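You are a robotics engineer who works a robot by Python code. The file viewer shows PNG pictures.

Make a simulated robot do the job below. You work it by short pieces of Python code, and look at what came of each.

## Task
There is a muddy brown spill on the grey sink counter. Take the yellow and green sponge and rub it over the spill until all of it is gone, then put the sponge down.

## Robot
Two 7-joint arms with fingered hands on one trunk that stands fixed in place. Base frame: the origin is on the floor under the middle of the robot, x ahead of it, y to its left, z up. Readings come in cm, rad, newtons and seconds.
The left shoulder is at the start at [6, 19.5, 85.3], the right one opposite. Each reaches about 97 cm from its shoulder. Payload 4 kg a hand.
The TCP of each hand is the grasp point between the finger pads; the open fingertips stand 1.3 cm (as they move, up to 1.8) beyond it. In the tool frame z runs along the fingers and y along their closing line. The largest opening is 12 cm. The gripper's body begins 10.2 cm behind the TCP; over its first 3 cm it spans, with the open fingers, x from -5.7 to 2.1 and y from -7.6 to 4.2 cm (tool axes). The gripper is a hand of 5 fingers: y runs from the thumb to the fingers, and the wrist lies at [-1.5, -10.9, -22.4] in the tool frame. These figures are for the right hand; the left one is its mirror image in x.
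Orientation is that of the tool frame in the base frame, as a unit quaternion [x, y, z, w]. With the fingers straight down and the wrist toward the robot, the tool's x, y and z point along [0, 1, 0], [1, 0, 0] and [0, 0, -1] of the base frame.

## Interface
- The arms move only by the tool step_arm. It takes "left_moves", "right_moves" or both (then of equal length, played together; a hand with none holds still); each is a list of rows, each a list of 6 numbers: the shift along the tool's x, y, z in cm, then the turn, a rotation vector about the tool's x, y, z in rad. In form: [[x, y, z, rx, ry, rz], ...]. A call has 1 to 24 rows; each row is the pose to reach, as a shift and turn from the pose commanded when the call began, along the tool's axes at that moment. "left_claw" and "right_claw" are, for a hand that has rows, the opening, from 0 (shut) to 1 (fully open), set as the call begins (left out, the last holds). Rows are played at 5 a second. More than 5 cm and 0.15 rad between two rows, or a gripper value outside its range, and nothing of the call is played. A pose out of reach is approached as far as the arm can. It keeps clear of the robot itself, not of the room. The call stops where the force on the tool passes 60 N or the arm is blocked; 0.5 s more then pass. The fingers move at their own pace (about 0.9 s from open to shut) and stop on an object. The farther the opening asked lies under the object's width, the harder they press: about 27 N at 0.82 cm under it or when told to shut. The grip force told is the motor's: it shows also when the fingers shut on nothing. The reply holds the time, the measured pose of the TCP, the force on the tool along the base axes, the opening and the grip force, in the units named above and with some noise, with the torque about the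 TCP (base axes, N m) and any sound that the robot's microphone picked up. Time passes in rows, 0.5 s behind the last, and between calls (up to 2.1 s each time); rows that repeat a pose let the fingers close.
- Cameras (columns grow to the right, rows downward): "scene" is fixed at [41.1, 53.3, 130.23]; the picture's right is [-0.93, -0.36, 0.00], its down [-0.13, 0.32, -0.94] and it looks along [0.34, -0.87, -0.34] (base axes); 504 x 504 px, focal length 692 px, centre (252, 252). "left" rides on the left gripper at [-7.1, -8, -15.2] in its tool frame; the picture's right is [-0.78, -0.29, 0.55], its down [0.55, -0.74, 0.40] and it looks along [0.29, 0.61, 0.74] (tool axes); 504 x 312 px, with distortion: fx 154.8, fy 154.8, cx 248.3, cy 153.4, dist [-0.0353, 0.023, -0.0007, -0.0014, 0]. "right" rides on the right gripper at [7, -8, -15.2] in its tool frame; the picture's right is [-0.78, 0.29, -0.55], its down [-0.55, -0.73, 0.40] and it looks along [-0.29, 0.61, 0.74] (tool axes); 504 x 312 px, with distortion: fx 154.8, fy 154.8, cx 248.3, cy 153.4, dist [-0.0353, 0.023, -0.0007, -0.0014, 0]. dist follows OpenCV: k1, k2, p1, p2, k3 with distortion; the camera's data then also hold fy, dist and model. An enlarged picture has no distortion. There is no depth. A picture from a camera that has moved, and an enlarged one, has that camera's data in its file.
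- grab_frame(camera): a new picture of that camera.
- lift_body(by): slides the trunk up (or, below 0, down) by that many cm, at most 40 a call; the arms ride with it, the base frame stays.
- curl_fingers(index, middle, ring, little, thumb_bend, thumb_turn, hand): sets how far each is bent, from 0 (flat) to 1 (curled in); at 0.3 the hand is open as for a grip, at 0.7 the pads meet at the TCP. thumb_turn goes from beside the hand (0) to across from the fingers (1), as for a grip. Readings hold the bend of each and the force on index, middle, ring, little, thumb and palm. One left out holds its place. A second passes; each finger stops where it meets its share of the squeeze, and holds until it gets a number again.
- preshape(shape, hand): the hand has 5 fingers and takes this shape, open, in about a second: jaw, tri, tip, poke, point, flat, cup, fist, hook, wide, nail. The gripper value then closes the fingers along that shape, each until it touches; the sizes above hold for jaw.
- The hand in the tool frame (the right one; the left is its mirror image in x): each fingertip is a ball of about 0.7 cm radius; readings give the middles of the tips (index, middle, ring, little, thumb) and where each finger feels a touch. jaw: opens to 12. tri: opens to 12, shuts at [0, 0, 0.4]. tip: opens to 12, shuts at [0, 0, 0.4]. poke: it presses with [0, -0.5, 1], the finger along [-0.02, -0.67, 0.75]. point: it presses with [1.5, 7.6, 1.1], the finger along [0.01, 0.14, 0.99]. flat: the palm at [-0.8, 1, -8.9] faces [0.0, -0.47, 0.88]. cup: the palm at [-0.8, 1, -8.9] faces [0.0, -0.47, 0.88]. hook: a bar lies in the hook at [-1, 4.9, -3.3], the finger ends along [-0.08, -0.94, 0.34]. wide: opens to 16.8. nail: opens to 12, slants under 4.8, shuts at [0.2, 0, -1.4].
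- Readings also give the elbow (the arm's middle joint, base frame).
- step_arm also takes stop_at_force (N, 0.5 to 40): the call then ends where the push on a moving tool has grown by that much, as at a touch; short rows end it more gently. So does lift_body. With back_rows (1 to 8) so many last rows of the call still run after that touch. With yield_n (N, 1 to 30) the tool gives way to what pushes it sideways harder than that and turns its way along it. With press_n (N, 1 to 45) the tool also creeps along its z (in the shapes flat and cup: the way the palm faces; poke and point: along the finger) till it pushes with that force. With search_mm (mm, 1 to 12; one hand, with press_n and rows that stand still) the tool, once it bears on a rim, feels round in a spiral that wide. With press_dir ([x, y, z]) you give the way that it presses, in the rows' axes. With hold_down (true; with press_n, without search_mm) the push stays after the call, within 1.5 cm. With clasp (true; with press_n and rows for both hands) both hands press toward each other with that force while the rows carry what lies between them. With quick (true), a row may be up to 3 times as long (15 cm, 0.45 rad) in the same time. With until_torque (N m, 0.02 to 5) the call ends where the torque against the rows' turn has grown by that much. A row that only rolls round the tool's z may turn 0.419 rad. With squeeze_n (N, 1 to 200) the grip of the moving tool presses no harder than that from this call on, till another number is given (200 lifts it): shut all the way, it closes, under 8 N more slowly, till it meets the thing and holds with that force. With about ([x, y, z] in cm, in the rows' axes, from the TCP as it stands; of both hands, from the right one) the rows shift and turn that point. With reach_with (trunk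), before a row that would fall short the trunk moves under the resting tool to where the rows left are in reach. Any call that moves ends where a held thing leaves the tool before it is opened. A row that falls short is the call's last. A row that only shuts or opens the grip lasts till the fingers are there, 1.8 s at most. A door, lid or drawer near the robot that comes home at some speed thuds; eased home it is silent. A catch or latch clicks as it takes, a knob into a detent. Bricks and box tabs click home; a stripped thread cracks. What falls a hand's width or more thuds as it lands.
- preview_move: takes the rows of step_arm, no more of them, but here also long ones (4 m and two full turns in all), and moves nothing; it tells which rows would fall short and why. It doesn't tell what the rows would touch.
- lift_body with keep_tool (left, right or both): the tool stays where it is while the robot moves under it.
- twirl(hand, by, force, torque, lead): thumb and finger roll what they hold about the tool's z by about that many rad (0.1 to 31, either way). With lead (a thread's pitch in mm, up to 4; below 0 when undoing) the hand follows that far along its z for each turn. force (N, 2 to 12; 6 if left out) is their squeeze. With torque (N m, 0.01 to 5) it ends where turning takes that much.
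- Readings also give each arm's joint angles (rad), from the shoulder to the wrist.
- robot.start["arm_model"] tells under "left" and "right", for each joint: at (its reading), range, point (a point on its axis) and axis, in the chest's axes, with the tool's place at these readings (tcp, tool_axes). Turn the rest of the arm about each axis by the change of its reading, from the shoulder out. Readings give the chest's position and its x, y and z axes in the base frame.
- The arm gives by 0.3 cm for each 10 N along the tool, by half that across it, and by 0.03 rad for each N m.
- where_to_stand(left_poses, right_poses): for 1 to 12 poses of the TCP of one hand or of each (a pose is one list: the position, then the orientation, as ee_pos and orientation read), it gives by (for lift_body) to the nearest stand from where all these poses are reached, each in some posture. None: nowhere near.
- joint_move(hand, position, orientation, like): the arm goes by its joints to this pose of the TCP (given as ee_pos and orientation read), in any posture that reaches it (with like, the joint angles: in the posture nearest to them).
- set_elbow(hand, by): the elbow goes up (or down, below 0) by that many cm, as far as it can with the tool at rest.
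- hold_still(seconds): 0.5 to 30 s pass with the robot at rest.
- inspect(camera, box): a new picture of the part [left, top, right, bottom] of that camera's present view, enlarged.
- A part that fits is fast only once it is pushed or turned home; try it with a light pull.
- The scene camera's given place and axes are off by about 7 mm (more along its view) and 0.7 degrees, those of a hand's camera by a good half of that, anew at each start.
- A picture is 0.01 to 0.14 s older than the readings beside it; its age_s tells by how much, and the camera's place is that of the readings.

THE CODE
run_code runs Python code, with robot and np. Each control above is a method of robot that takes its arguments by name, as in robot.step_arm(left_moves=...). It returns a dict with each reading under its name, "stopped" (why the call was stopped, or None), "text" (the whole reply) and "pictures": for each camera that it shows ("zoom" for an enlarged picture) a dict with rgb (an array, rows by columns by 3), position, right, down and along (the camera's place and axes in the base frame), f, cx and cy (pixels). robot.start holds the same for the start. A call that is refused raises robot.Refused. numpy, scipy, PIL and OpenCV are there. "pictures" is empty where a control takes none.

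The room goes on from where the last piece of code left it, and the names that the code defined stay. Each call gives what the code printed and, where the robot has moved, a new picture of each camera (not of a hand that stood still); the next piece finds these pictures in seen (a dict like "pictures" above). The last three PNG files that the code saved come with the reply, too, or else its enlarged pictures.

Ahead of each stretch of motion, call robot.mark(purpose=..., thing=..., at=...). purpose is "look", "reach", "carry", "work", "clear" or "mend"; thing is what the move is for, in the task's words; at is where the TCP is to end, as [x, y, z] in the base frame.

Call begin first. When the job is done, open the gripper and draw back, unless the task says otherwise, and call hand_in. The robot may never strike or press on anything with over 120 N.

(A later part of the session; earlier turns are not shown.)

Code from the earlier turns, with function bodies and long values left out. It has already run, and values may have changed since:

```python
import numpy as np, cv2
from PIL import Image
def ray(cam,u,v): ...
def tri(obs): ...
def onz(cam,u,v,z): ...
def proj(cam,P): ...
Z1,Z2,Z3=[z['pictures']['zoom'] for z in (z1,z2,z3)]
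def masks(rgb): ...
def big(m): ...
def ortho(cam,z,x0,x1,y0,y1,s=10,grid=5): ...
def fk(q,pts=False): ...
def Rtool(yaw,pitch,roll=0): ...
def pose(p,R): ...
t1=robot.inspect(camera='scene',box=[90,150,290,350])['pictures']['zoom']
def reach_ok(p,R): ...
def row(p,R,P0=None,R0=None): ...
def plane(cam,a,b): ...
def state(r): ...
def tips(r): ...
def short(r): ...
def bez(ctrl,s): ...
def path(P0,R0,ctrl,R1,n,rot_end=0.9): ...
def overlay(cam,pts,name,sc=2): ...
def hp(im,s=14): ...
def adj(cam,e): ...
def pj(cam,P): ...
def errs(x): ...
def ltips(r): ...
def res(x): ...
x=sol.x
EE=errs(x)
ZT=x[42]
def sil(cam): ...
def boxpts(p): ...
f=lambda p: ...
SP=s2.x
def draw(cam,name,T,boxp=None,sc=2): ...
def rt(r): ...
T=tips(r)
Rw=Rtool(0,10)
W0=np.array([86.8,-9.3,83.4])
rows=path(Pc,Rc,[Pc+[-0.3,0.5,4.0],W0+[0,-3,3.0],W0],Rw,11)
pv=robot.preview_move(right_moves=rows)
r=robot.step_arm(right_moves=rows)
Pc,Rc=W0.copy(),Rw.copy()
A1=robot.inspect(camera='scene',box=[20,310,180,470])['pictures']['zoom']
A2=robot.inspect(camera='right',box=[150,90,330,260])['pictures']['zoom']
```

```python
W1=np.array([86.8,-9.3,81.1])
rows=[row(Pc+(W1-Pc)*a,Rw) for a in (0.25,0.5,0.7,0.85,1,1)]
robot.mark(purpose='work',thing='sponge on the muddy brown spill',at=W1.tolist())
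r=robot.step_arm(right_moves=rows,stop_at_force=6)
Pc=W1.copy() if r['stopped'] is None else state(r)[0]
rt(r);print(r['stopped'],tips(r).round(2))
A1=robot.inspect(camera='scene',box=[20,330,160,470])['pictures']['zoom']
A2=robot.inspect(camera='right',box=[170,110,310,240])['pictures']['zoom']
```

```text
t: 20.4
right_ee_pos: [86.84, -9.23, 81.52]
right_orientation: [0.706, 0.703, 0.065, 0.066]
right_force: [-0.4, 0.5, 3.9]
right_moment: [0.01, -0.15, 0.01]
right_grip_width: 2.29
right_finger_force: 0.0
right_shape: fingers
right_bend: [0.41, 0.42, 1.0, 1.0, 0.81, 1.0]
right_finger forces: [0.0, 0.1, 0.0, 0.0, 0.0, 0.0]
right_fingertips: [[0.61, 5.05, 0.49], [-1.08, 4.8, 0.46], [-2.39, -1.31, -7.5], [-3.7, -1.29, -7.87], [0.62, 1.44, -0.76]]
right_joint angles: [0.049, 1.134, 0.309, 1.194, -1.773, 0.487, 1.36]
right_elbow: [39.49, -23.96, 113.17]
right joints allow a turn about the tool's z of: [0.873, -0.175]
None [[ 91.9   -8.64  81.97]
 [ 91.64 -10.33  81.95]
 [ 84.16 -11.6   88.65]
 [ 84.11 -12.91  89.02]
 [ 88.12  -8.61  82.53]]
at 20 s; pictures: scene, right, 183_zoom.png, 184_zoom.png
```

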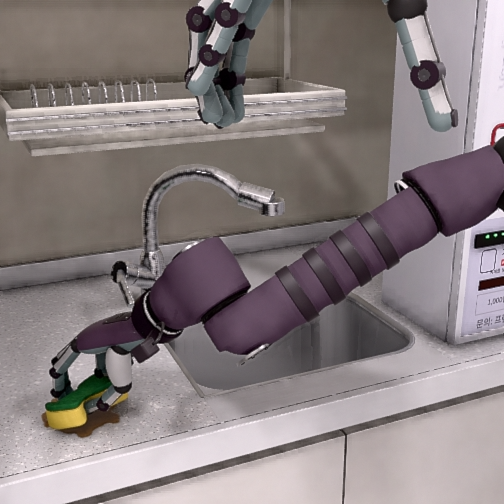

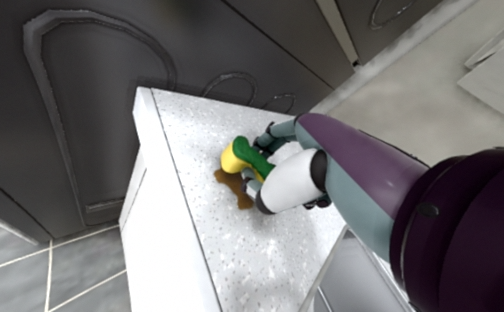

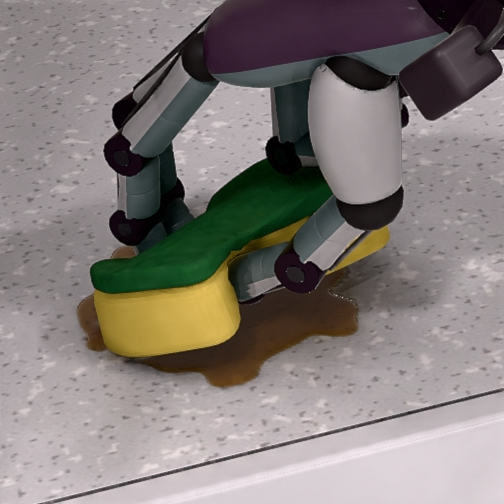

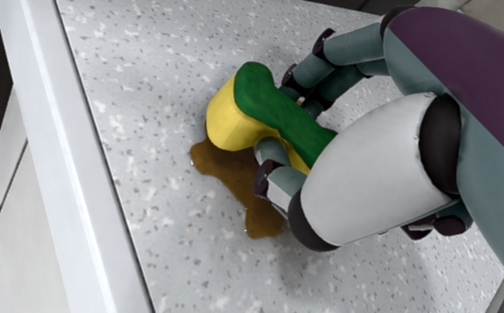

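```python
r=robot.curl_fingers(hand='right',index=0.44,middle=0.44,thumb_bend=0.78)
rt(r);print(r['stopped'],tips(r).round(2))
A1=robot.inspect(camera='scene',box=[20,330,160,470])['pictures']['zoom']
A2=robot.inspect(camera='right',box=[170,110,310,240])['pictures']['zoom']
```

```text
t: 21.3
right_ee_pos: [86.8, -9.28, 81.32]
right_orientation: [0.706, 0.703, 0.065, 0.065]
right_force: [-0.7, -0.4, 2.1]
right_mean force: [-0.57, 0.29, 2.79]
right_moment: [0.02, -0.11, 0.02]
right_grip_width: 3.39
right_finger_force: 0.1
right_shape: fingers
right_bend: [0.41, 0.41, 1.0, 1.0, 0.75, 1.0]
right_finger forces: [0.1, 0.0, 0.0, 0.1, 0.1, 0.1]
right_fingertips: [[0.62, 5.17, 0.53], [-1.14, 4.95, 0.49], [-2.39, -1.31, -7.5], [-3.7, -1.29, -7.87], [0.32, 0.24, -0.06]]
right_joint angles: [0.049, 1.134, 0.309, 1.194, -1.77, 0.487, 1.356]
right_elbow: [39.49, -23.96, 113.17]
None [[ 91.98  -8.68  81.75]
 [ 91.75 -10.44  81.74]
 [ 84.13 -11.66  88.45]
 [ 84.08 -12.97  88.82]
 [ 87.03  -8.96  81.42]]
at 21 s; pictures: scene, right, 187_zoom.png, 188_zoom.png
```

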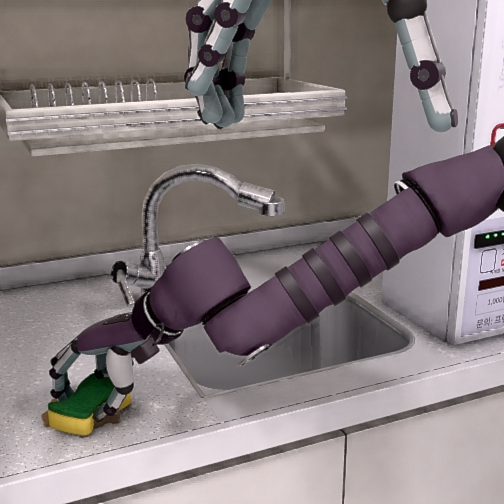

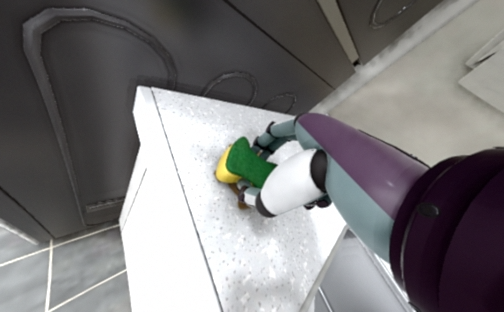

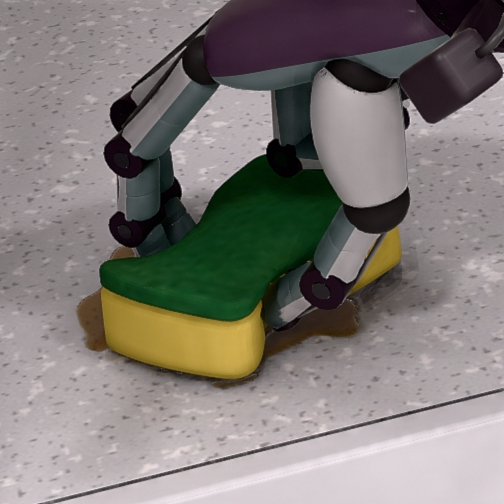

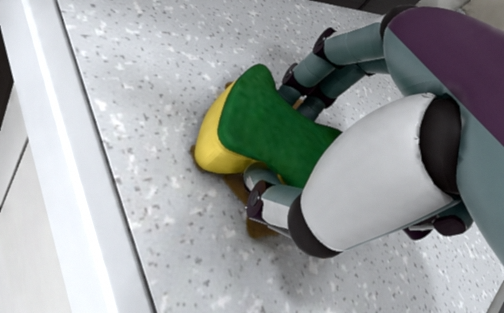

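```python
def oval(c,a,b,ph0,ph1,n,z,start=None):
    pts=[]
    for i in range(1,n+1):
        ph=ph0+(ph1-ph0)*i/n
        pts.append(np.array([c[0]+a*np.cos(ph),c[1]+b*np.sin(ph),z]))
    return pts
pts=oval((87.0,-8.8),4.4,1.5,-np.pi/2,2*np.pi,18,81.05)
rows=[row(p,Rw) for p in pts]
print(robot.preview_move(right_moves=rows)['text'])
robot.mark(purpose='work',thing='rub the sponge over the muddy brown spill',at=pts[-1].round(1).tolist())
r=robot.step_arm(right_moves=rows)
Pc=pts[-1].copy() if r['stopped'] is None else state(r)[0]
rt(r);print(r['stopped'],tips(r).round(2))
A1=robot.inspect(camera='scene',box=[0,320,160,480])['pictures']['zoom']
A2=robot.inspect(camera='right',box=[150,110,320,270])['pictures']['zoom']
```

```text
every row is in reach
right fingertips at the last pose, as now bent (base frame): [[96.5, -8.2, 81.7], [96.4, -9.9, 81.7], [88.7, -11.2, 88.5], [88.7, -12.5, 88.9], [91.5, -8.5, 81.5]]
t: 25.4
right_ee_pos: [91.35, -8.74, 81.26]
right_orientation: [0.705, 0.704, 0.063, 0.063]
right_force: [-1.2, -1.6, 2.4]
right_moment: [-0.01, -0.09, -0.06]
right_grip_width: 3.4
right_finger_force: 0.1
right_shape: fingers
right_bend: [0.41, 0.41, 1.0, 1.0, 0.75, 1.0]
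right_finger forces: [0.0, 0.0, 0.0, 0.1, 0.0, 0.0]
right_fingertips: [[0.62, 5.17, 0.53], [-1.14, 4.95, 0.49], [-2.39, -1.31, -7.5], [-3.7, -1.29, -7.87], [0.32, 0.24, -0.06]]
right_joint angles: [-0.017, 1.36, 0.405, 0.74, -1.45, 0.564, 0.899]
right_elbow: [40.9, -18.88, 107.1]
right joints allow a turn about the tool's z of: [0.349, -0.175]
None [[ 96.53  -8.13  81.66]
 [ 96.31  -9.89  81.66]
 [ 88.73 -11.13  88.41]
 [ 88.68 -12.44  88.78]
 [ 91.58  -8.42  81.36]]
at 25 s; pictures: scene, right, 192_zoom.png, 193_zoom.png
```

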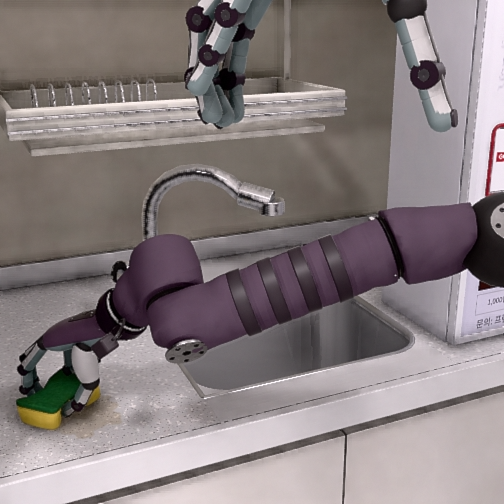

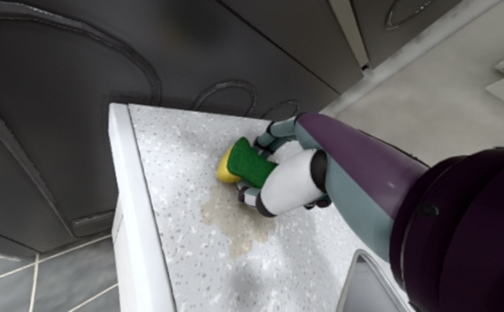

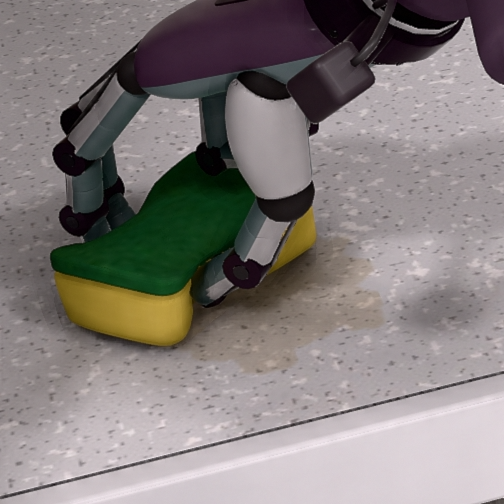

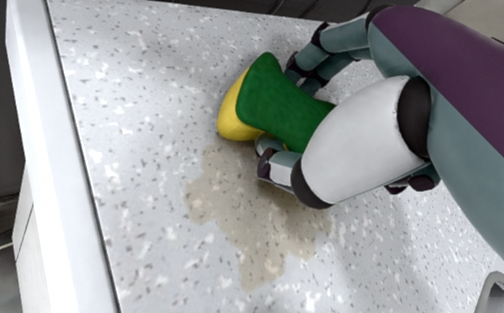

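```python
pts=oval((87.0,-8.9),4.5,1.7,0,3*np.pi,21,81.0)
rows=[row(p,Rw) for p in pts]
robot.mark(purpose='work',thing='rub the sponge over the muddy brown spill',at=pts[-1].round(1).tolist())
r=robot.step_arm(right_moves=rows)
Pc=pts[-1].copy() if r['stopped'] is None else state(r)[0]
rt(r);print(r['stopped'],tips(r).round(2))
A1=robot.inspect(camera='scene',box=[10,330,160,480])['pictures']['zoom']
A2=robot.inspect(camera='right',box=[160,90,320,230])['pictures']['zoom']
```

```text
t: 30.0
right_ee_pos: [82.33, -8.65, 81.37]
right_orientation: [0.703, 0.705, 0.065, 0.065]
right_force: [1.6, 1.4, 3.5]
right_moment: [0.02, -0.12, 0.06]
right_grip_width: 3.48
right_finger_force: 0.1
right_shape: fingers
right_bend: [0.4, 0.41, 1.0, 1.0, 0.75, 1.0]
right_finger forces: [0.1, 0.0, 0.0, 0.0, 0.0, 0.0]
right_fingertips: [[0.62, 5.17, 0.53], [-1.03, 5.06, 0.53], [-2.39, -1.31, -7.5], [-3.7, -1.29, -7.87], [0.32, 0.24, -0.06]]
right_joint angles: [-0.009, 0.991, 0.145, 1.445, -1.97, 0.412, 1.702]
right_elbow: [37.63, -24.15, 117.83]
right joints allow a turn about the tool's z of: [1.396, -1.396]
None [[ 87.51  -8.02  81.8 ]
 [ 87.4   -9.67  81.78]
 [ 79.68 -11.05  88.5 ]
 [ 79.63 -12.36  88.87]
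 [ 82.55  -8.33  81.47]]
at 30 s; pictures: scene, right, 196_zoom.png, 197_zoom.png
```

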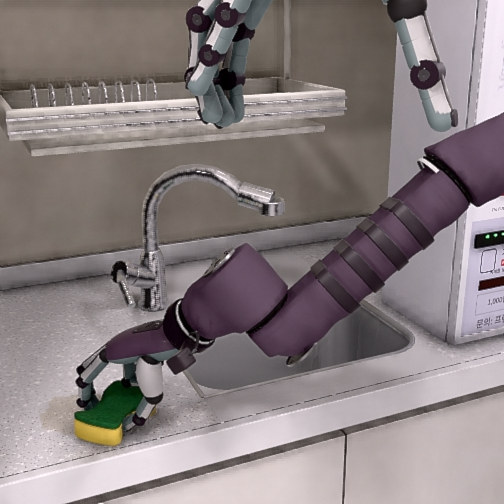

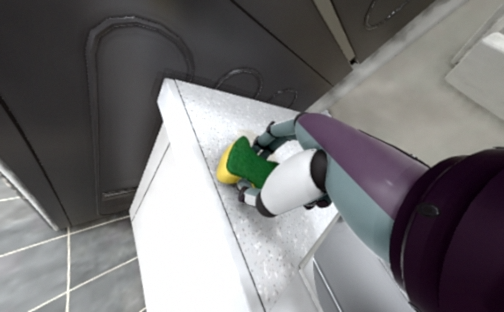

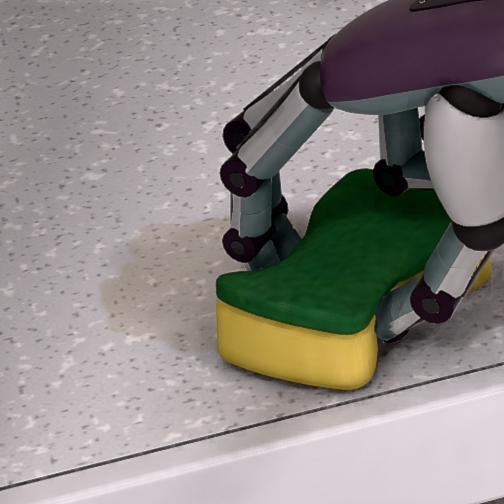

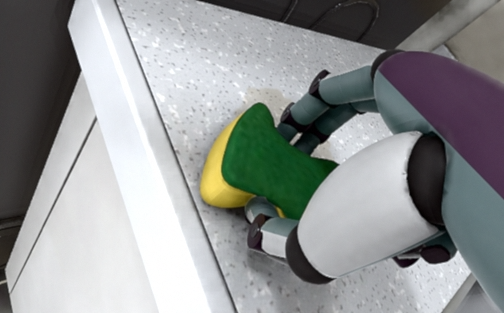

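```python
def tint(cam,e,box=(80,101,-20,0),s=20,gain=1400):
    im=ortho(adj(cam,e),ZT,*box,s,0).astype(np.float32)
    g=cv2.GaussianBlur(im,(0,0),4)+1
    t=(g[...,0]+g[...,1]-2*g[...,2])/(g.sum(2))
    return im.astype(np.uint8),t
M0,_=tint(Z1,EE['S']);SPILL=big(masks(M0)[0])[0]
def show(cams,name):
    out=[]
    for cam,e in cams:
        im,t=tint(cam,e)
        ring=(cv2.dilate(SPILL.astype(np.uint8),np.ones((61,61),np.uint8))>0)&~SPILL&(im.sum(2)>250)
        bg=np.median(t[ring]);v=np.clip(60+(t-bg)*1800,0,255).astype(np.uint8)
        v=np.dstack([v]*3).copy()
        cs=cv2.findContours(cv2.dilate(SPILL.astype(np.uint8),np.ones((9,9),np.uint8)),cv2.RETR_EXTERNAL,cv2.CHAIN_APPROX_NONE)[0]
        for p in cs[0][::8,0]: v[p[1],p[0]]=(255,0,0)
        out.append(np.vstack([im,v]))
        print('tint at', {k:round(float(t[int((101-p[0])*20),int(-p[1]*20)]-bg),4) for k,p in dict(far=(95.2,-11.2),farl=(93.8,-7.8),mid=(90.5,-10),near=(86,-10.4),nl=(87.2,-6.2),right=(90.5,-13.7),left=(90.5,-6.2)).items()})
    Image.fromarray(np.hstack(out)).save(name)
A1_prev=A1
for ph0,ph1,n in ((np.pi,5*np.pi,24),(np.pi,4*np.pi,18)):
    pts=oval((87.2,-8.9),4.5,1.7,ph0,ph1,n,80.95)
    rows=[row(p,Rw) for p in pts]
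    robot.mark(purpose='work',thing='rub the sponge over the muddy brown spill',at=pts[-1].round(1).tolist())
    r=robot.step_arm(right_moves=rows)
    Pc=pts[-1].copy() if r['stopped'] is None else state(r)[0]
    print(r['t'],r['stopped'],r['right_ee_pos'],r['right_force'],r['right_grip_width'])
    if ph1>4.5*np.pi: A1_mid=robot.inspect(camera='scene',box=[10,330,160,480])['pictures']['zoom']
    if r['stopped']: break
rt(r)
A1=robot.inspect(camera='scene',box=[10,330,160,480])['pictures']['zoom']
A2=robot.inspect(camera='right',box=[150,110,320,270])['pictures']['zoom']
show([(A1_prev,EE['S']),(A1_mid,EE['S']),(A1,EE['S']),(A2,x[6:12])],'tint.png')
Image.fromarray(A1['rgb']).save('a1.png');Image.fromarray(A2['rgb']).save('a2.png')
```

```text
35.2 None [82.65, -8.75, 81.38] [1.3, 0.8, 1.0] 3.46
39.4 None [91.79, -8.88, 81.32] [-1.5, -1.0, 3.0] 3.4
t: 39.4
right_ee_pos: [91.79, -8.88, 81.32]
right_orientation: [0.706, 0.703, 0.062, 0.062]
right_force: [-1.5, -1.0, 3.0]
right_moment: [-0.02, -0.06, -0.03]
right_grip_width: 3.4
right_finger_force: 0.0
right_shape: fingers
right_bend: [0.41, 0.41, 1.0, 1.0, 0.75, 1.0]
right_finger forces: [0.0, 0.0, 0.0, 0.0, 0.0, 0.1]
right_fingertips: [[0.62, 5.17, 0.53], [-1.09, 5.0, 0.5], [-2.39, -1.31, -7.5], [-3.7, -1.29, -7.87], [0.32, 0.24, -0.06]]
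right_joint angles: [-0.096, 1.375, 0.225, 0.654, -1.187, 0.525, 0.789]
right_elbow: [40.83, -16.59, 106.85]
right joints allow a turn about the tool's z of: [0.349, -0.175]
tint at {'far': 0.0423, 'farl': 0.0457, 'mid': 0.2688, 'near': 0.2532, 'nl': 0.5096, 'right': -0.0262, 'left': 0.0401}
tint at {'far': 0.0299, 'farl': 0.0303, 'mid': 0.2631, 'near': 0.2508, 'nl': 0.5122, 'right': -0.0547, 'left': 0.0275}
tint at {'far': 0.2772, 'farl': 0.5021, 'mid': 0.2275, 'near': 0.0138, 'nl': 0.0108, 'right': 0.227, 'left': 0.0213}
tint at {'far': 0.2746, 'farl': 0.3079, 'mid': 0.0229, 'near': 0.0201, 'nl': 0.0184, 'right': 0.0285, 'left': 0.0292}
at 39 s; pictures: scene, right, tint.png, a1.png, a2.png
```

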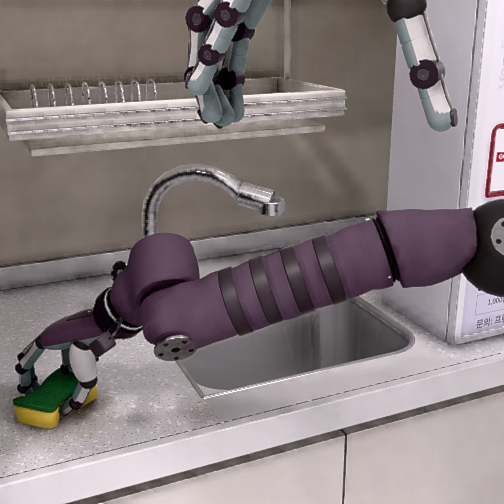

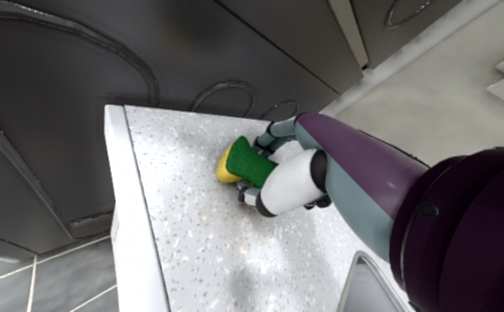

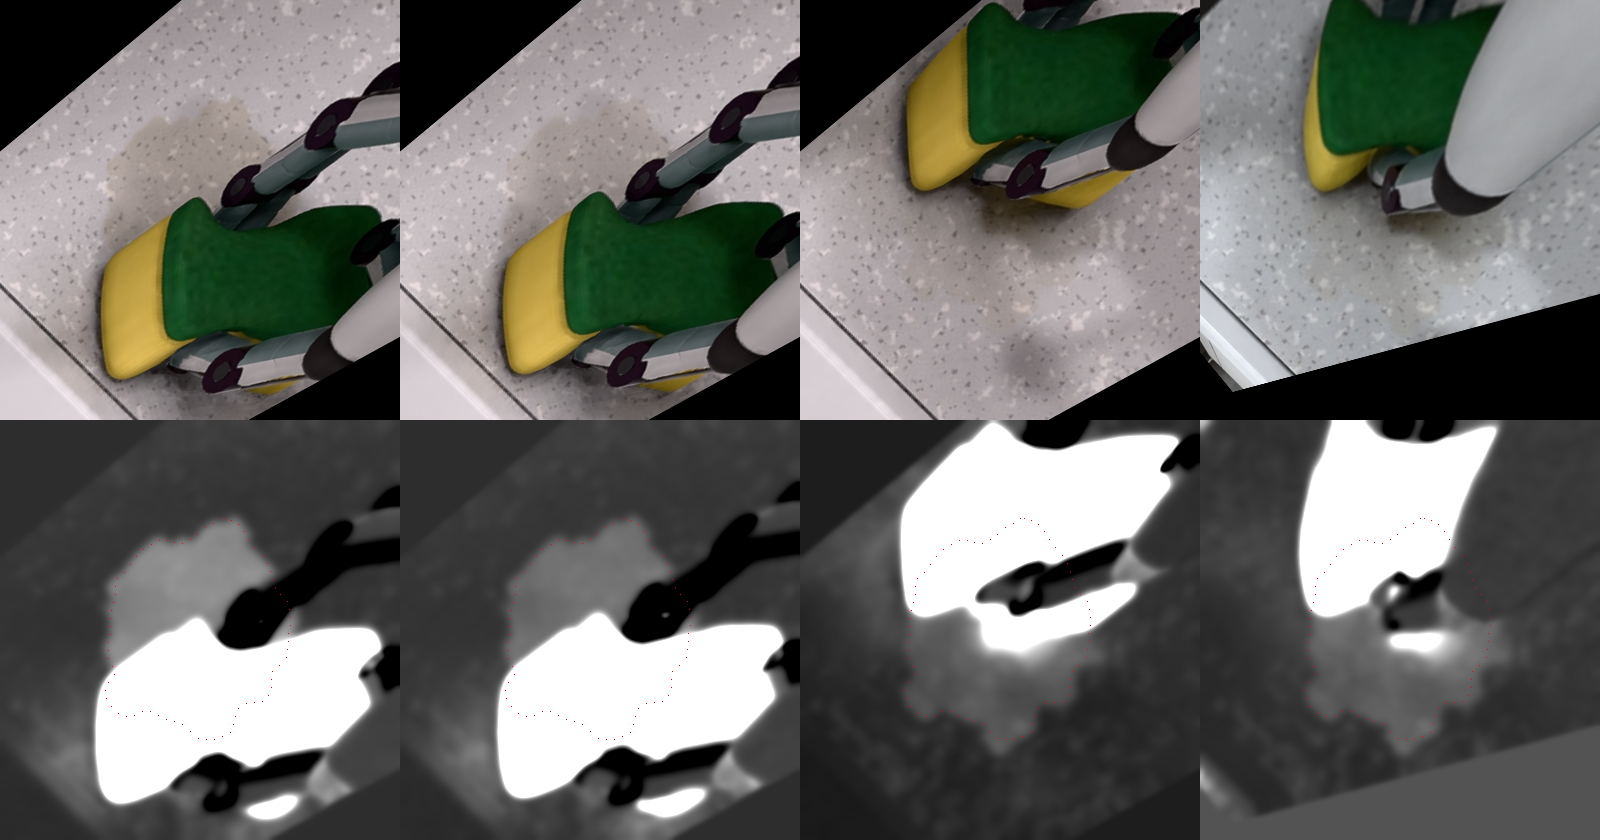

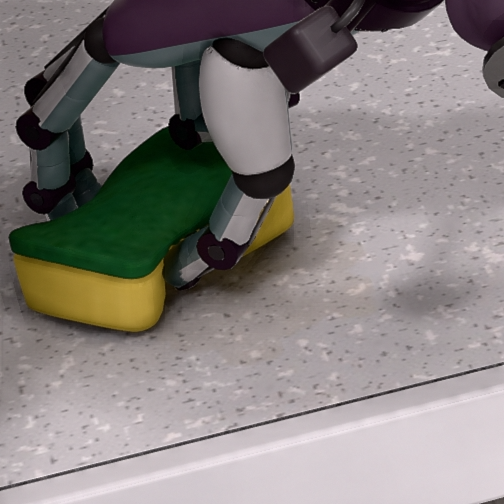

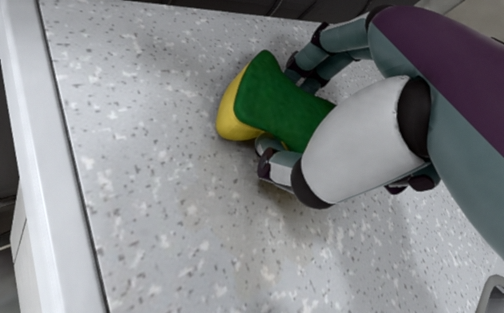

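```python
def level(cam,e):
    im,t=tint(cam,e)
    rows_=np.arange(t.shape[0])[:,None];X=101-rows_/20+0*t
    ins=(cv2.erode(SPILL.astype(np.uint8),np.ones((11,11),np.uint8))>0)&(X<88.5)
    ring=(cv2.dilate(SPILL.astype(np.uint8),np.ones((61,61),np.uint8))>0)&~(cv2.dilate(SPILL.astype(np.uint8),np.ones((25,25),np.uint8))>0)&(X<88.5)&(im.sum(2)>250)
    return round(float(np.median(t[ins])-np.median(t[ring])),4)
print('before',level(A1,EE['S']),level(A2,x[6:12]))
r=robot.hold_still(seconds=4)
A1b=robot.inspect(camera='scene',box=[10,330,160,480])['pictures']['zoom']
A2b=robot.inspect(camera='right',box=[150,110,320,270])['pictures']['zoom']
print(r['t'],r['right_mean force'],'after',level(A1b,EE['S']),level(A2b,x[6:12]))
show([(A1,EE['S']),(A1b,EE['S']),(A2,x[6:12]),(A2b,x[6:12])],'tint.png')
```

```text
before 0.024 0.0229
43.4 [-0.97, -0.58, 1.6] after 0.0166 0.015
tint at {'far': 0.2772, 'farl': 0.5021, 'mid': 0.2275, 'near': 0.0138, 'nl': 0.0108, 'right': 0.227, 'left': 0.0213}
tint at {'far': 0.2813, 'farl': 0.5051, 'mid': 0.2471, 'near': 0.0053, 'nl': 0.0084, 'right': 0.1736, 'left': 0.0144}
tint at {'far': 0.2746, 'farl': 0.3079, 'mid': 0.0229, 'near': 0.0201, 'nl': 0.0184, 'right': 0.0285, 'left': 0.0292}
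tint at {'far': 0.2856, 'farl': 0.3557, 'mid': 0.0346, 'near': 0.0107, 'nl': 0.0114, 'right': 0.0254, 'left': 0.0208}
at 43 s; pictures: scene, tint.png
```

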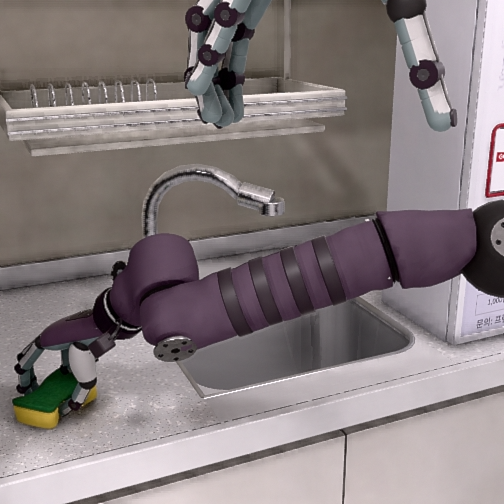

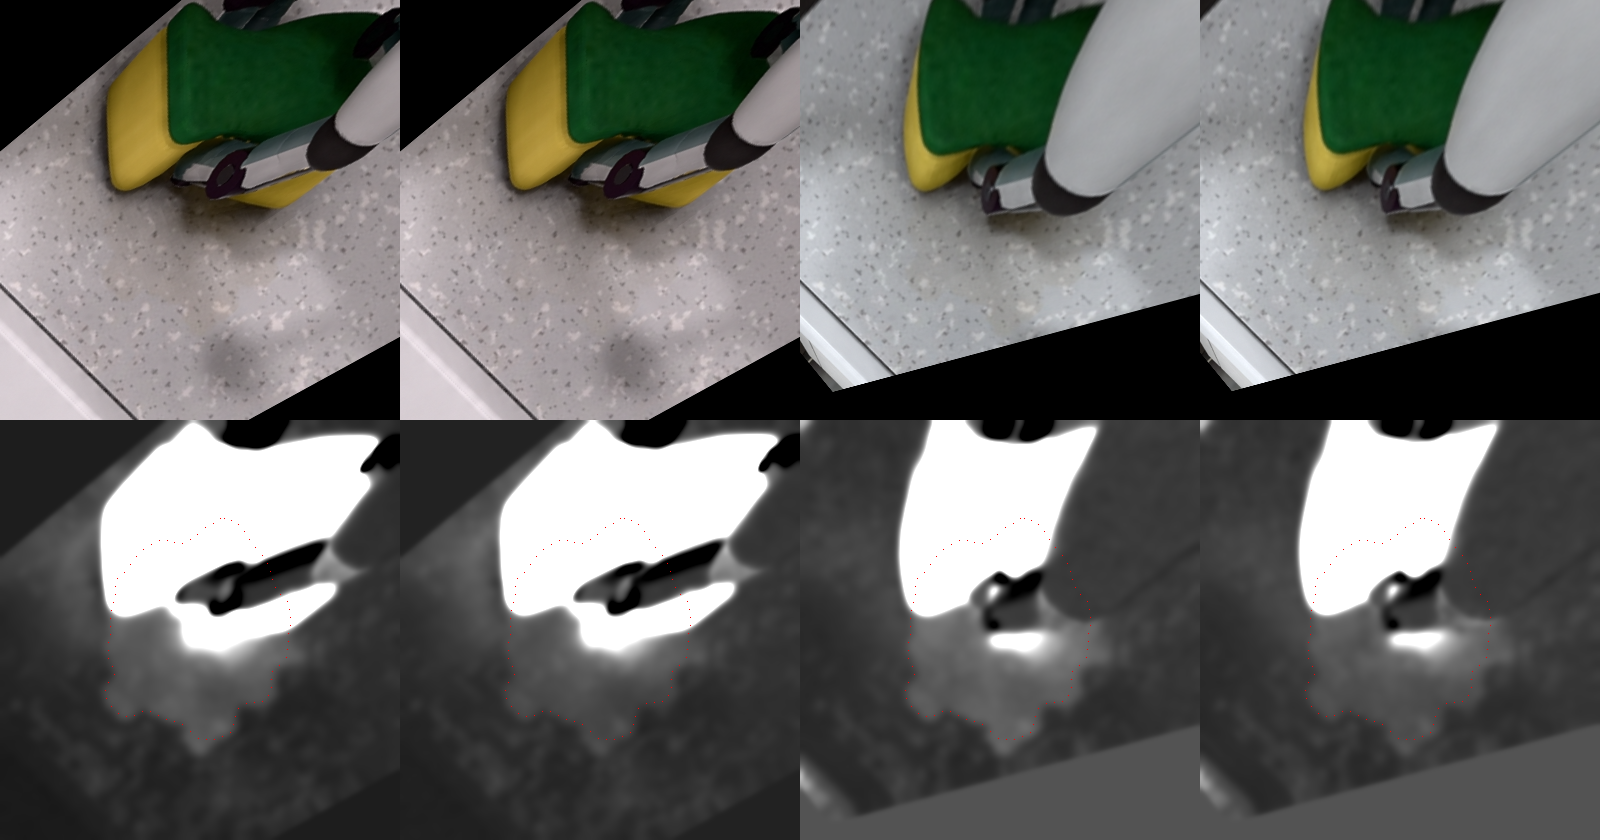

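```python
Rp=Rtool(-17.6,9)
PL=np.array([88.9,-21.4,81.7])
rows=path(Pc,Rc,[Pc+[-0.3,-0.5,4.0],PL+[0,0.5,3.6],PL],Rp,13,rot_end=0.8)
print(robot.preview_move(right_moves=rows)['text'])
robot.mark(purpose='carry',thing='yellow and green sponge',at=PL.tolist())
r=robot.step_arm(right_moves=rows+[rows[-1]]);Pc,Rc=PL.copy(),Rp.copy()
rt(r);print(tips(r).round(2))
A1=robot.inspect(camera='scene',box=[10,330,160,480])['pictures']['zoom']
A2=robot.inspect(camera='right',box=[0,70,270,260])['pictures']['zoom']
A4=robot.inspect(camera='scene',box=[60,280,200,420])['pictures']['zoom']
show([(A1,EE['S']),(A2,x[6:12])],'tint.png')
Image.fromarray(A1['rgb']).save('a1.png');Image.fromarray(A4['rgb']).save('a2.png')
```

```text
every row is in reach
right fingertips at the last pose, as now bent (base frame): [[93.9, -22.3, 82.3], [93.3, -23.9, 82.3], [85.8, -22.9, 89.2], [85.3, -24.1, 89.6], [89.1, -21.1, 82.1]]
t: 46.4
right_ee_pos: [88.72, -21.38, 82.02]
right_orientation: [0.805, 0.588, 0.047, 0.064]
right_force: [0.3, 0.3, 0.1]
right_moment: [0.03, 0.01, 0.02]
right_grip_width: 3.39
right_finger_force: 0.0
right_shape: fingers
right_bend: [0.41, 0.41, 1.0, 1.0, 0.75, 1.0]
right_finger forces: [0.0, 0.0, 0.0, 0.1, 0.0, 0.0]
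right_fingertips: [[0.62, 5.17, 0.53], [-1.09, 5.0, 0.5], [-2.39, -1.31, -7.5], [-3.7, -1.29, -7.87], [0.32, 0.24, -0.06]]
right_joint angles: [-0.079, 1.14, -0.086, 1.026, -1.271, 0.463, 1.279]
right_elbow: [39.79, -20.93, 113.54]
right joints allow a turn about the tool's z of: [0.524, -0.873]
[[ 93.85 -22.37  82.32]
 [ 93.17 -23.94  82.32]
 [ 85.63 -22.91  89.22]
 [ 85.19 -24.14  89.59]
 [ 89.03 -21.14  82.12]]
tint at {'far': 0.0161, 'farl': 0.0214, 'mid': 0.0093, 'near': 0.0092, 'nl': 0.0088, 'right': 0.0093, 'left': 0.0046}
tint at {'far': 0.015, 'farl': 0.0212, 'mid': 0.0101, 'near': 0.0092, 'nl': 0.0092, 'right': 0.0093, 'left': 0.0047}
at 46 s; pictures: scene, right, tint.png, a1.png, a2.png
```

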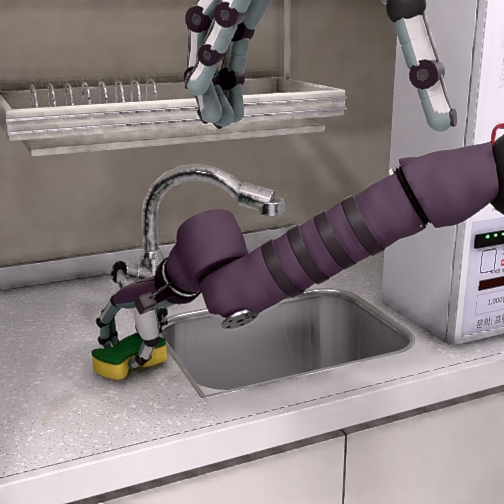

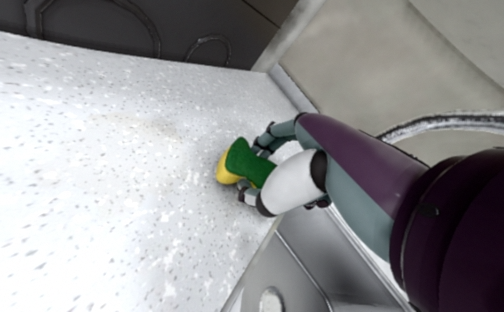

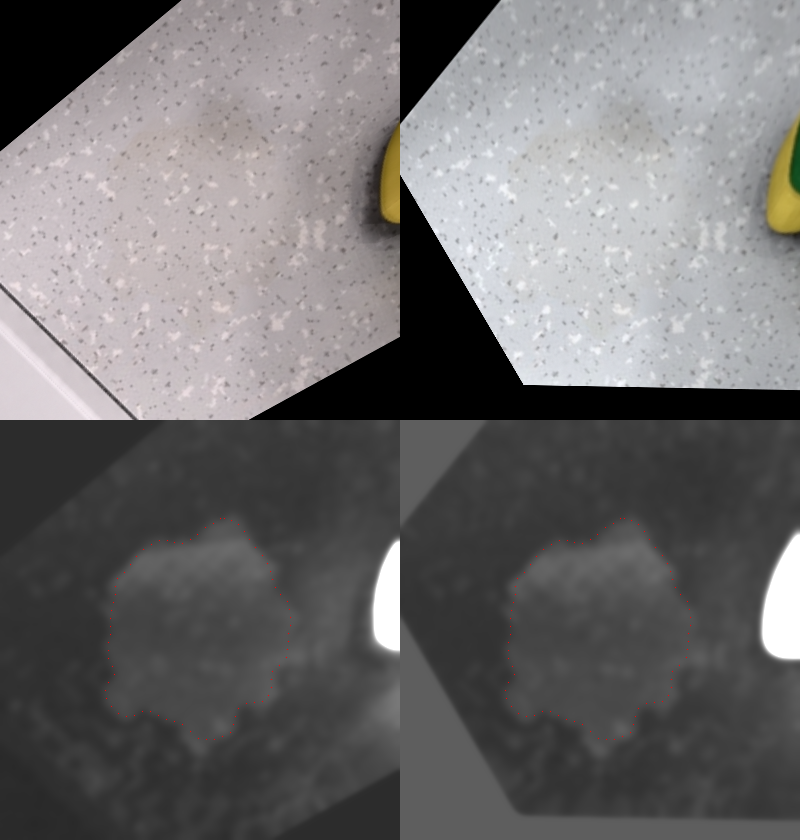

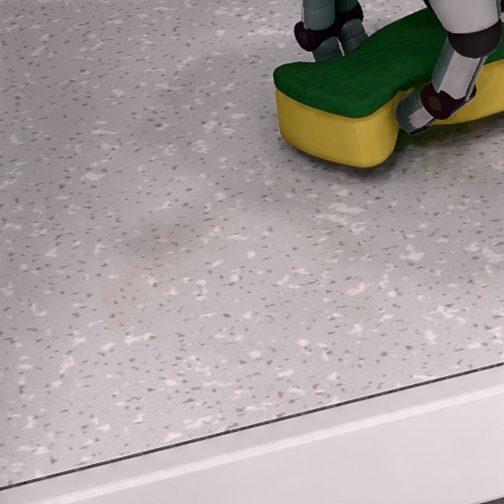

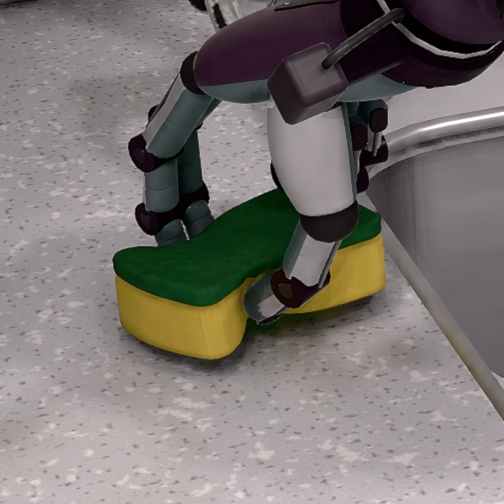

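```python
robot.mark(purpose='clear',thing='yellow and green sponge',at=[78,-22,96])
r=robot.curl_fingers(hand='right',index=0.24,middle=0.24,thumb_bend=0.6)
rt(r);print(tips(r).round(2))
A4=robot.inspect(camera='scene',box=[70,290,190,410])['pictures']['zoom']
A5=robot.inspect(camera='right',box=[190,100,330,230])['pictures']['zoom']
```

```text
t: 47.7
right_ee_pos: [88.72, -21.35, 82.05]
right_orientation: [0.805, 0.588, 0.047, 0.064]
right_force: [-0.1, -0.3, -0.8]
right_mean force: [-0.05, -0.09, -0.19]
right_moment: [-0.02, -0.03, 0.01]
right_grip_width: 8.53
right_finger_force: 0.1
right_shape: fingers
right_bend: [0.24, 0.24, 1.0, 1.0, 0.54, 1.0]
right_finger forces: [0.0, 0.1, 0.0, 0.0, 0.1, 0.0]
right_fingertips: [[0.68, 7.86, 0.14], [-1.01, 7.93, 0.49], [-2.39, -1.31, -7.5], [-3.7, -1.29, -7.87], [-0.03, -2.18, 0.37]]
right_joint angles: [-0.08, 1.14, -0.086, 1.026, -1.271, 0.463, 1.279]
right_elbow: [39.79, -20.93, 113.54]
[[ 96.34 -23.07  83.16]
 [ 95.95 -24.72  82.82]
 [ 85.63 -22.88  89.25]
 [ 85.19 -24.11  89.62]
 [ 86.72 -20.74  81.34]]
at 48 s; pictures: scene, right, 216_zoom.png, 217_zoom.png
```

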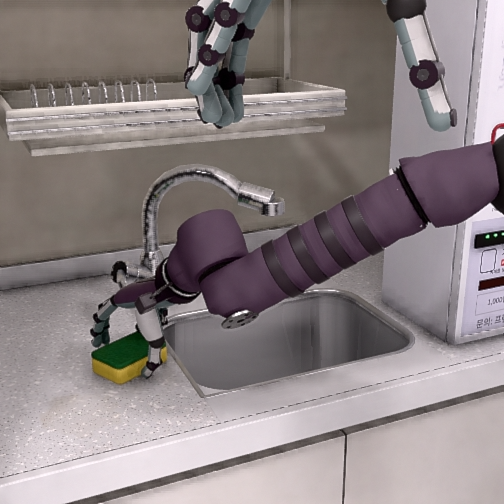

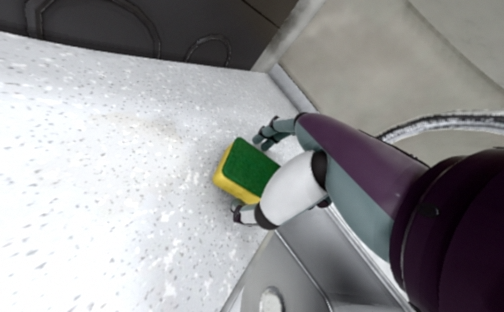

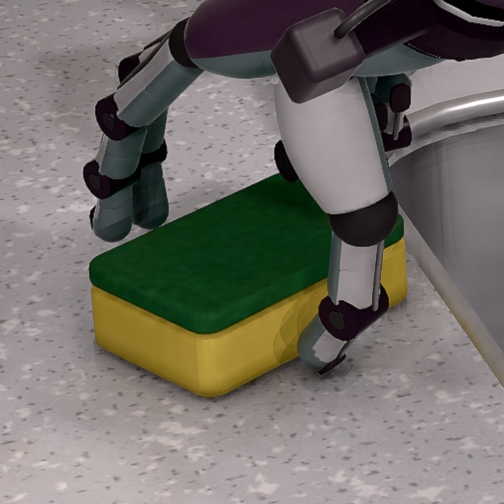

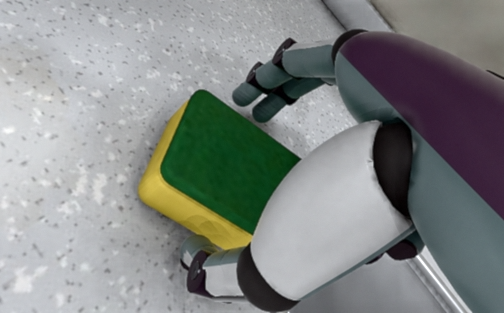

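```python
P1=np.array([84.0,-20.6,90.5]);P2=np.array([68.0,-21.0,98.0])
robot.mark(purpose='clear',thing='yellow and green sponge',at=P2.tolist())
rows=path(Pc,Rc,[Pc+[-0.2,0.1,6.0],P1],Rp,6)
r=robot.step_arm(right_moves=rows);Pc,Rc=P1.copy(),Rp.copy()
print(r['stopped'],r['right_force'])
R2=Rtool(-8,5)
rows=path(Pc,Rc,[[78,-20.6,95.5],P2],R2,8)
r=robot.step_arm(right_moves=rows,right_claw=1.0);Pc,Rc=P2.copy(),R2.copy()
rt(r)
A1=robot.inspect(camera='scene',box=[10,330,160,480])['pictures']['zoom']
A4=robot.inspect(camera='scene',box=[10,240,250,480])['pictures']['zoom']
uv=proj(robot.grab_frame(camera='right')['pictures']['right'],[90.5,-10,80.2])[0]
A2=robot.inspect(camera='right',box=[int(uv[0]-70),int(uv[1]-60),int(uv[0]+90),int(uv[1]+60)])['pictures']['zoom']
show([(A1,EE['S']),(A2,x[6:12])],'tint.png')
Image.fromarray(A4['rgb']).save('a1.png');Image.fromarray(A2['rgb']).save('a2.png')
```

```text
None [-0.1, 0.4, 0.2]
t: 51.6
right_ee_pos: [68.09, -20.93, 98.28]
right_orientation: [0.755, 0.654, 0.031, 0.033]
right_force: [-0.2, 0.0, -0.7]
right_moment: [-0.03, 0.0, 0.01]
right_grip_width: 11.19
right_finger_force: 0.1
right_shape: jaw
right_bend: [0.3, 0.3, 0.3, 0.3, 0.35, 0.97]
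right_finger forces: [0.0, 0.1, 0.1, 0.0, 0.1, 0.0]
right_fingertips: [[0.59, 6.66, 0.45], [-1.13, 6.65, 0.49], [-2.82, 6.78, 0.0], [-4.35, 6.95, -1.79], [-0.01, -6.7, 0.11]]
right_joint angles: [-0.216, 0.353, -0.096, 1.92, -1.283, 0.433, 1.239]
right_elbow: [21.53, -27.55, 133.49]
right joints allow a turn about the tool's z of: [2.269, -2.443]
tint at {'far': 0.0108, 'farl': 0.0214, 'mid': 0.0088, 'near': 0.0101, 'nl': 0.009, 'right': 0.0093, 'left': 0.0051}
tint at {'far': 0.0117, 'farl': 0.0224, 'mid': 0.0106, 'near': 0.0106, 'nl': 0.0114, 'right': 0.0075, 'left': 0.0059}
at 52 s; pictures: scene, right, tint.png, a1.png, a2.png
```

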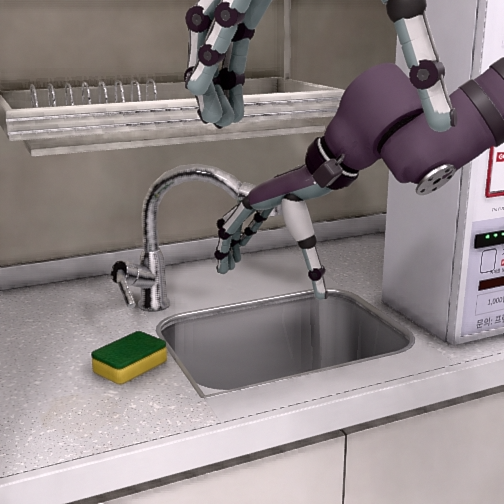

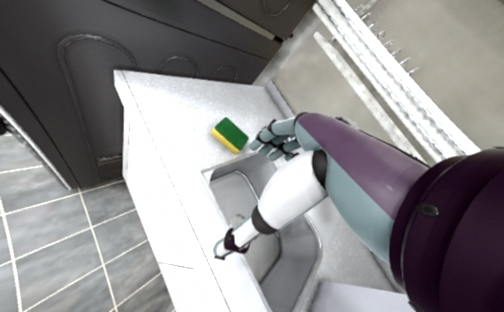

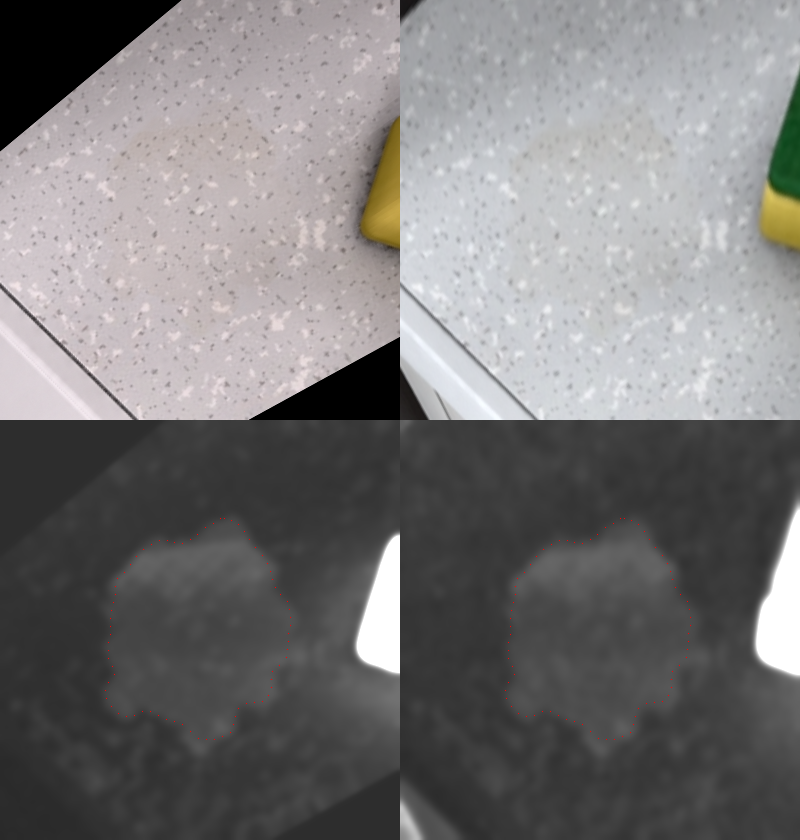

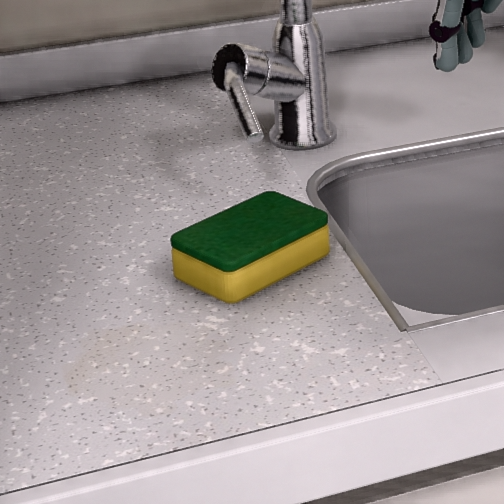

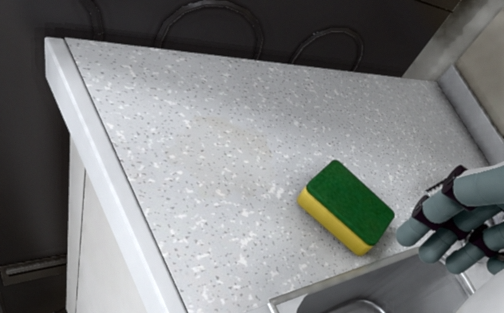

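```python
hist=[(A1,EE['S'])]
for s in (5,10):
    r=robot.hold_still(seconds=s)
    A=robot.inspect(camera='scene',box=[10,330,160,480])['pictures']['zoom'];hist.append((A,EE['S']));print(r['t'])
show(hist,'tint.png')
```

```text
59.0
69.2
tint at {'far': 0.0108, 'farl': 0.0214, 'mid': 0.0088, 'near': 0.0101, 'nl': 0.009, 'right': 0.0093, 'left': 0.0051}
tint at {'far': -0.0009, 'farl': -0.0014, 'mid': 0.0037, 'near': -0.0003, 'nl': -0.001, 'right': 0.003, 'left': -0.0012}
tint at {'far': -0.0005, 'farl': -0.0009, 'mid': 0.0032, 'near': -0.0012, 'nl': -0.0007, 'right': 0.0026, 'left': -0.0023}
at 69 s; pictures: scene, tint.png
```

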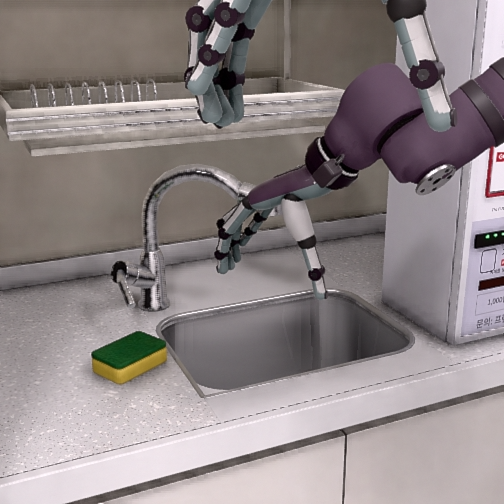

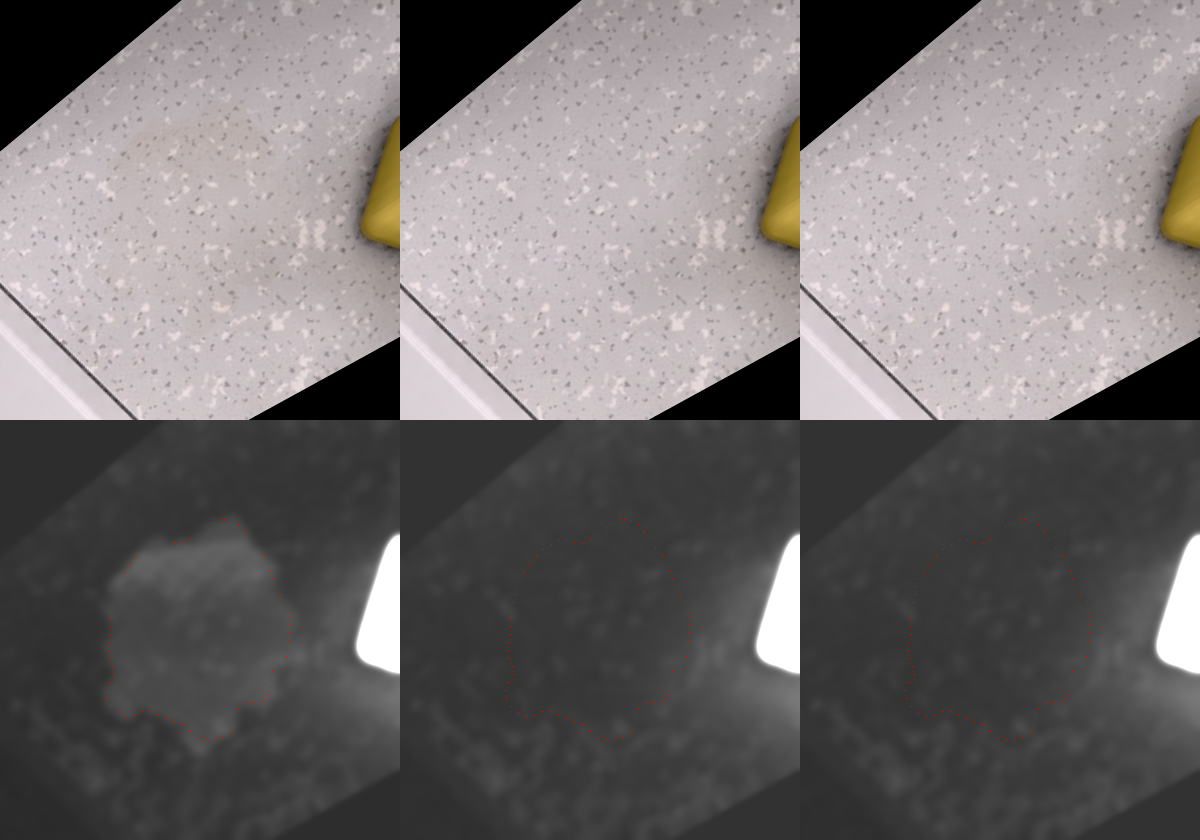

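```python
t1b=robot.inspect(camera='scene',box=[90,150,290,350])['pictures']['zoom']
F1=robot.inspect(camera='scene',box=[0,260,240,500])['pictures']['zoom']
c=adj(F1,EE['S']);m,cen=big(masks(F1['rgb'])[1]);print('sponge top centre',onz(c,*cen,83.15).round(1))
c0=adj(Z1,EE['S']);m,cen=big(masks(Z1['rgb'])[1]);print('at the start',onz(c0,*cen,83.15).round(1))
Image.fromarray(np.hstack([t1['rgb'],t1b['rgb'],F1['rgb']])).save('final.png')
```

```text
sponge top centre [ 90.6 -22.6  83.2]
at the start [ 90.3 -25.8  83.2]
at 71 s; pictures: final.png
```

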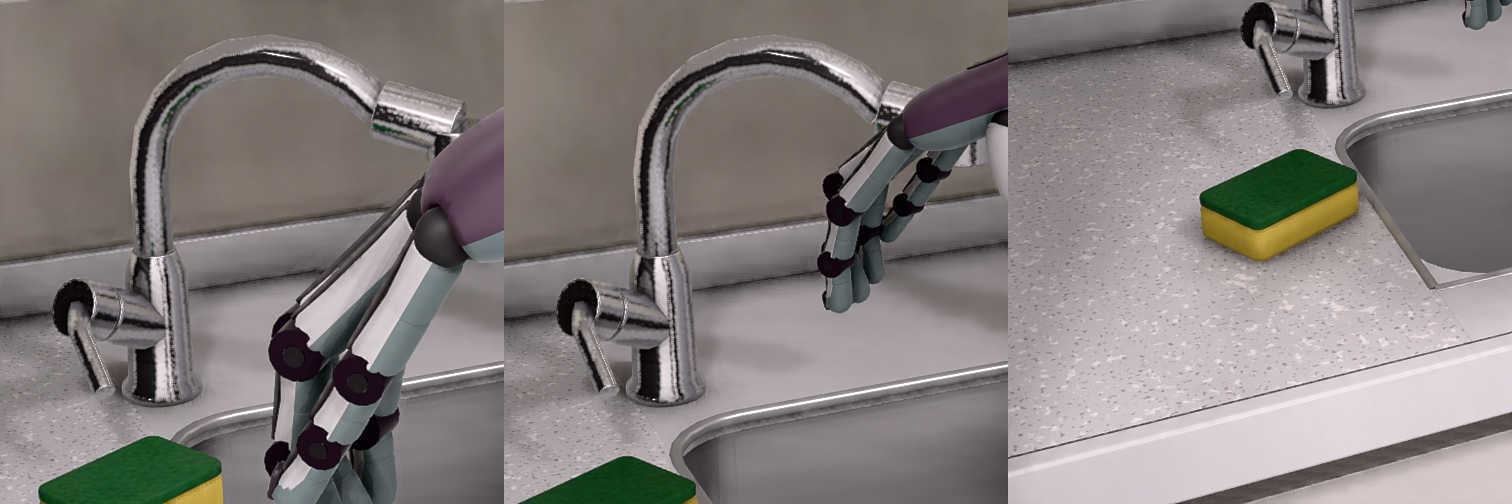

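Request:
hand_in()

```text
Handed in.
```

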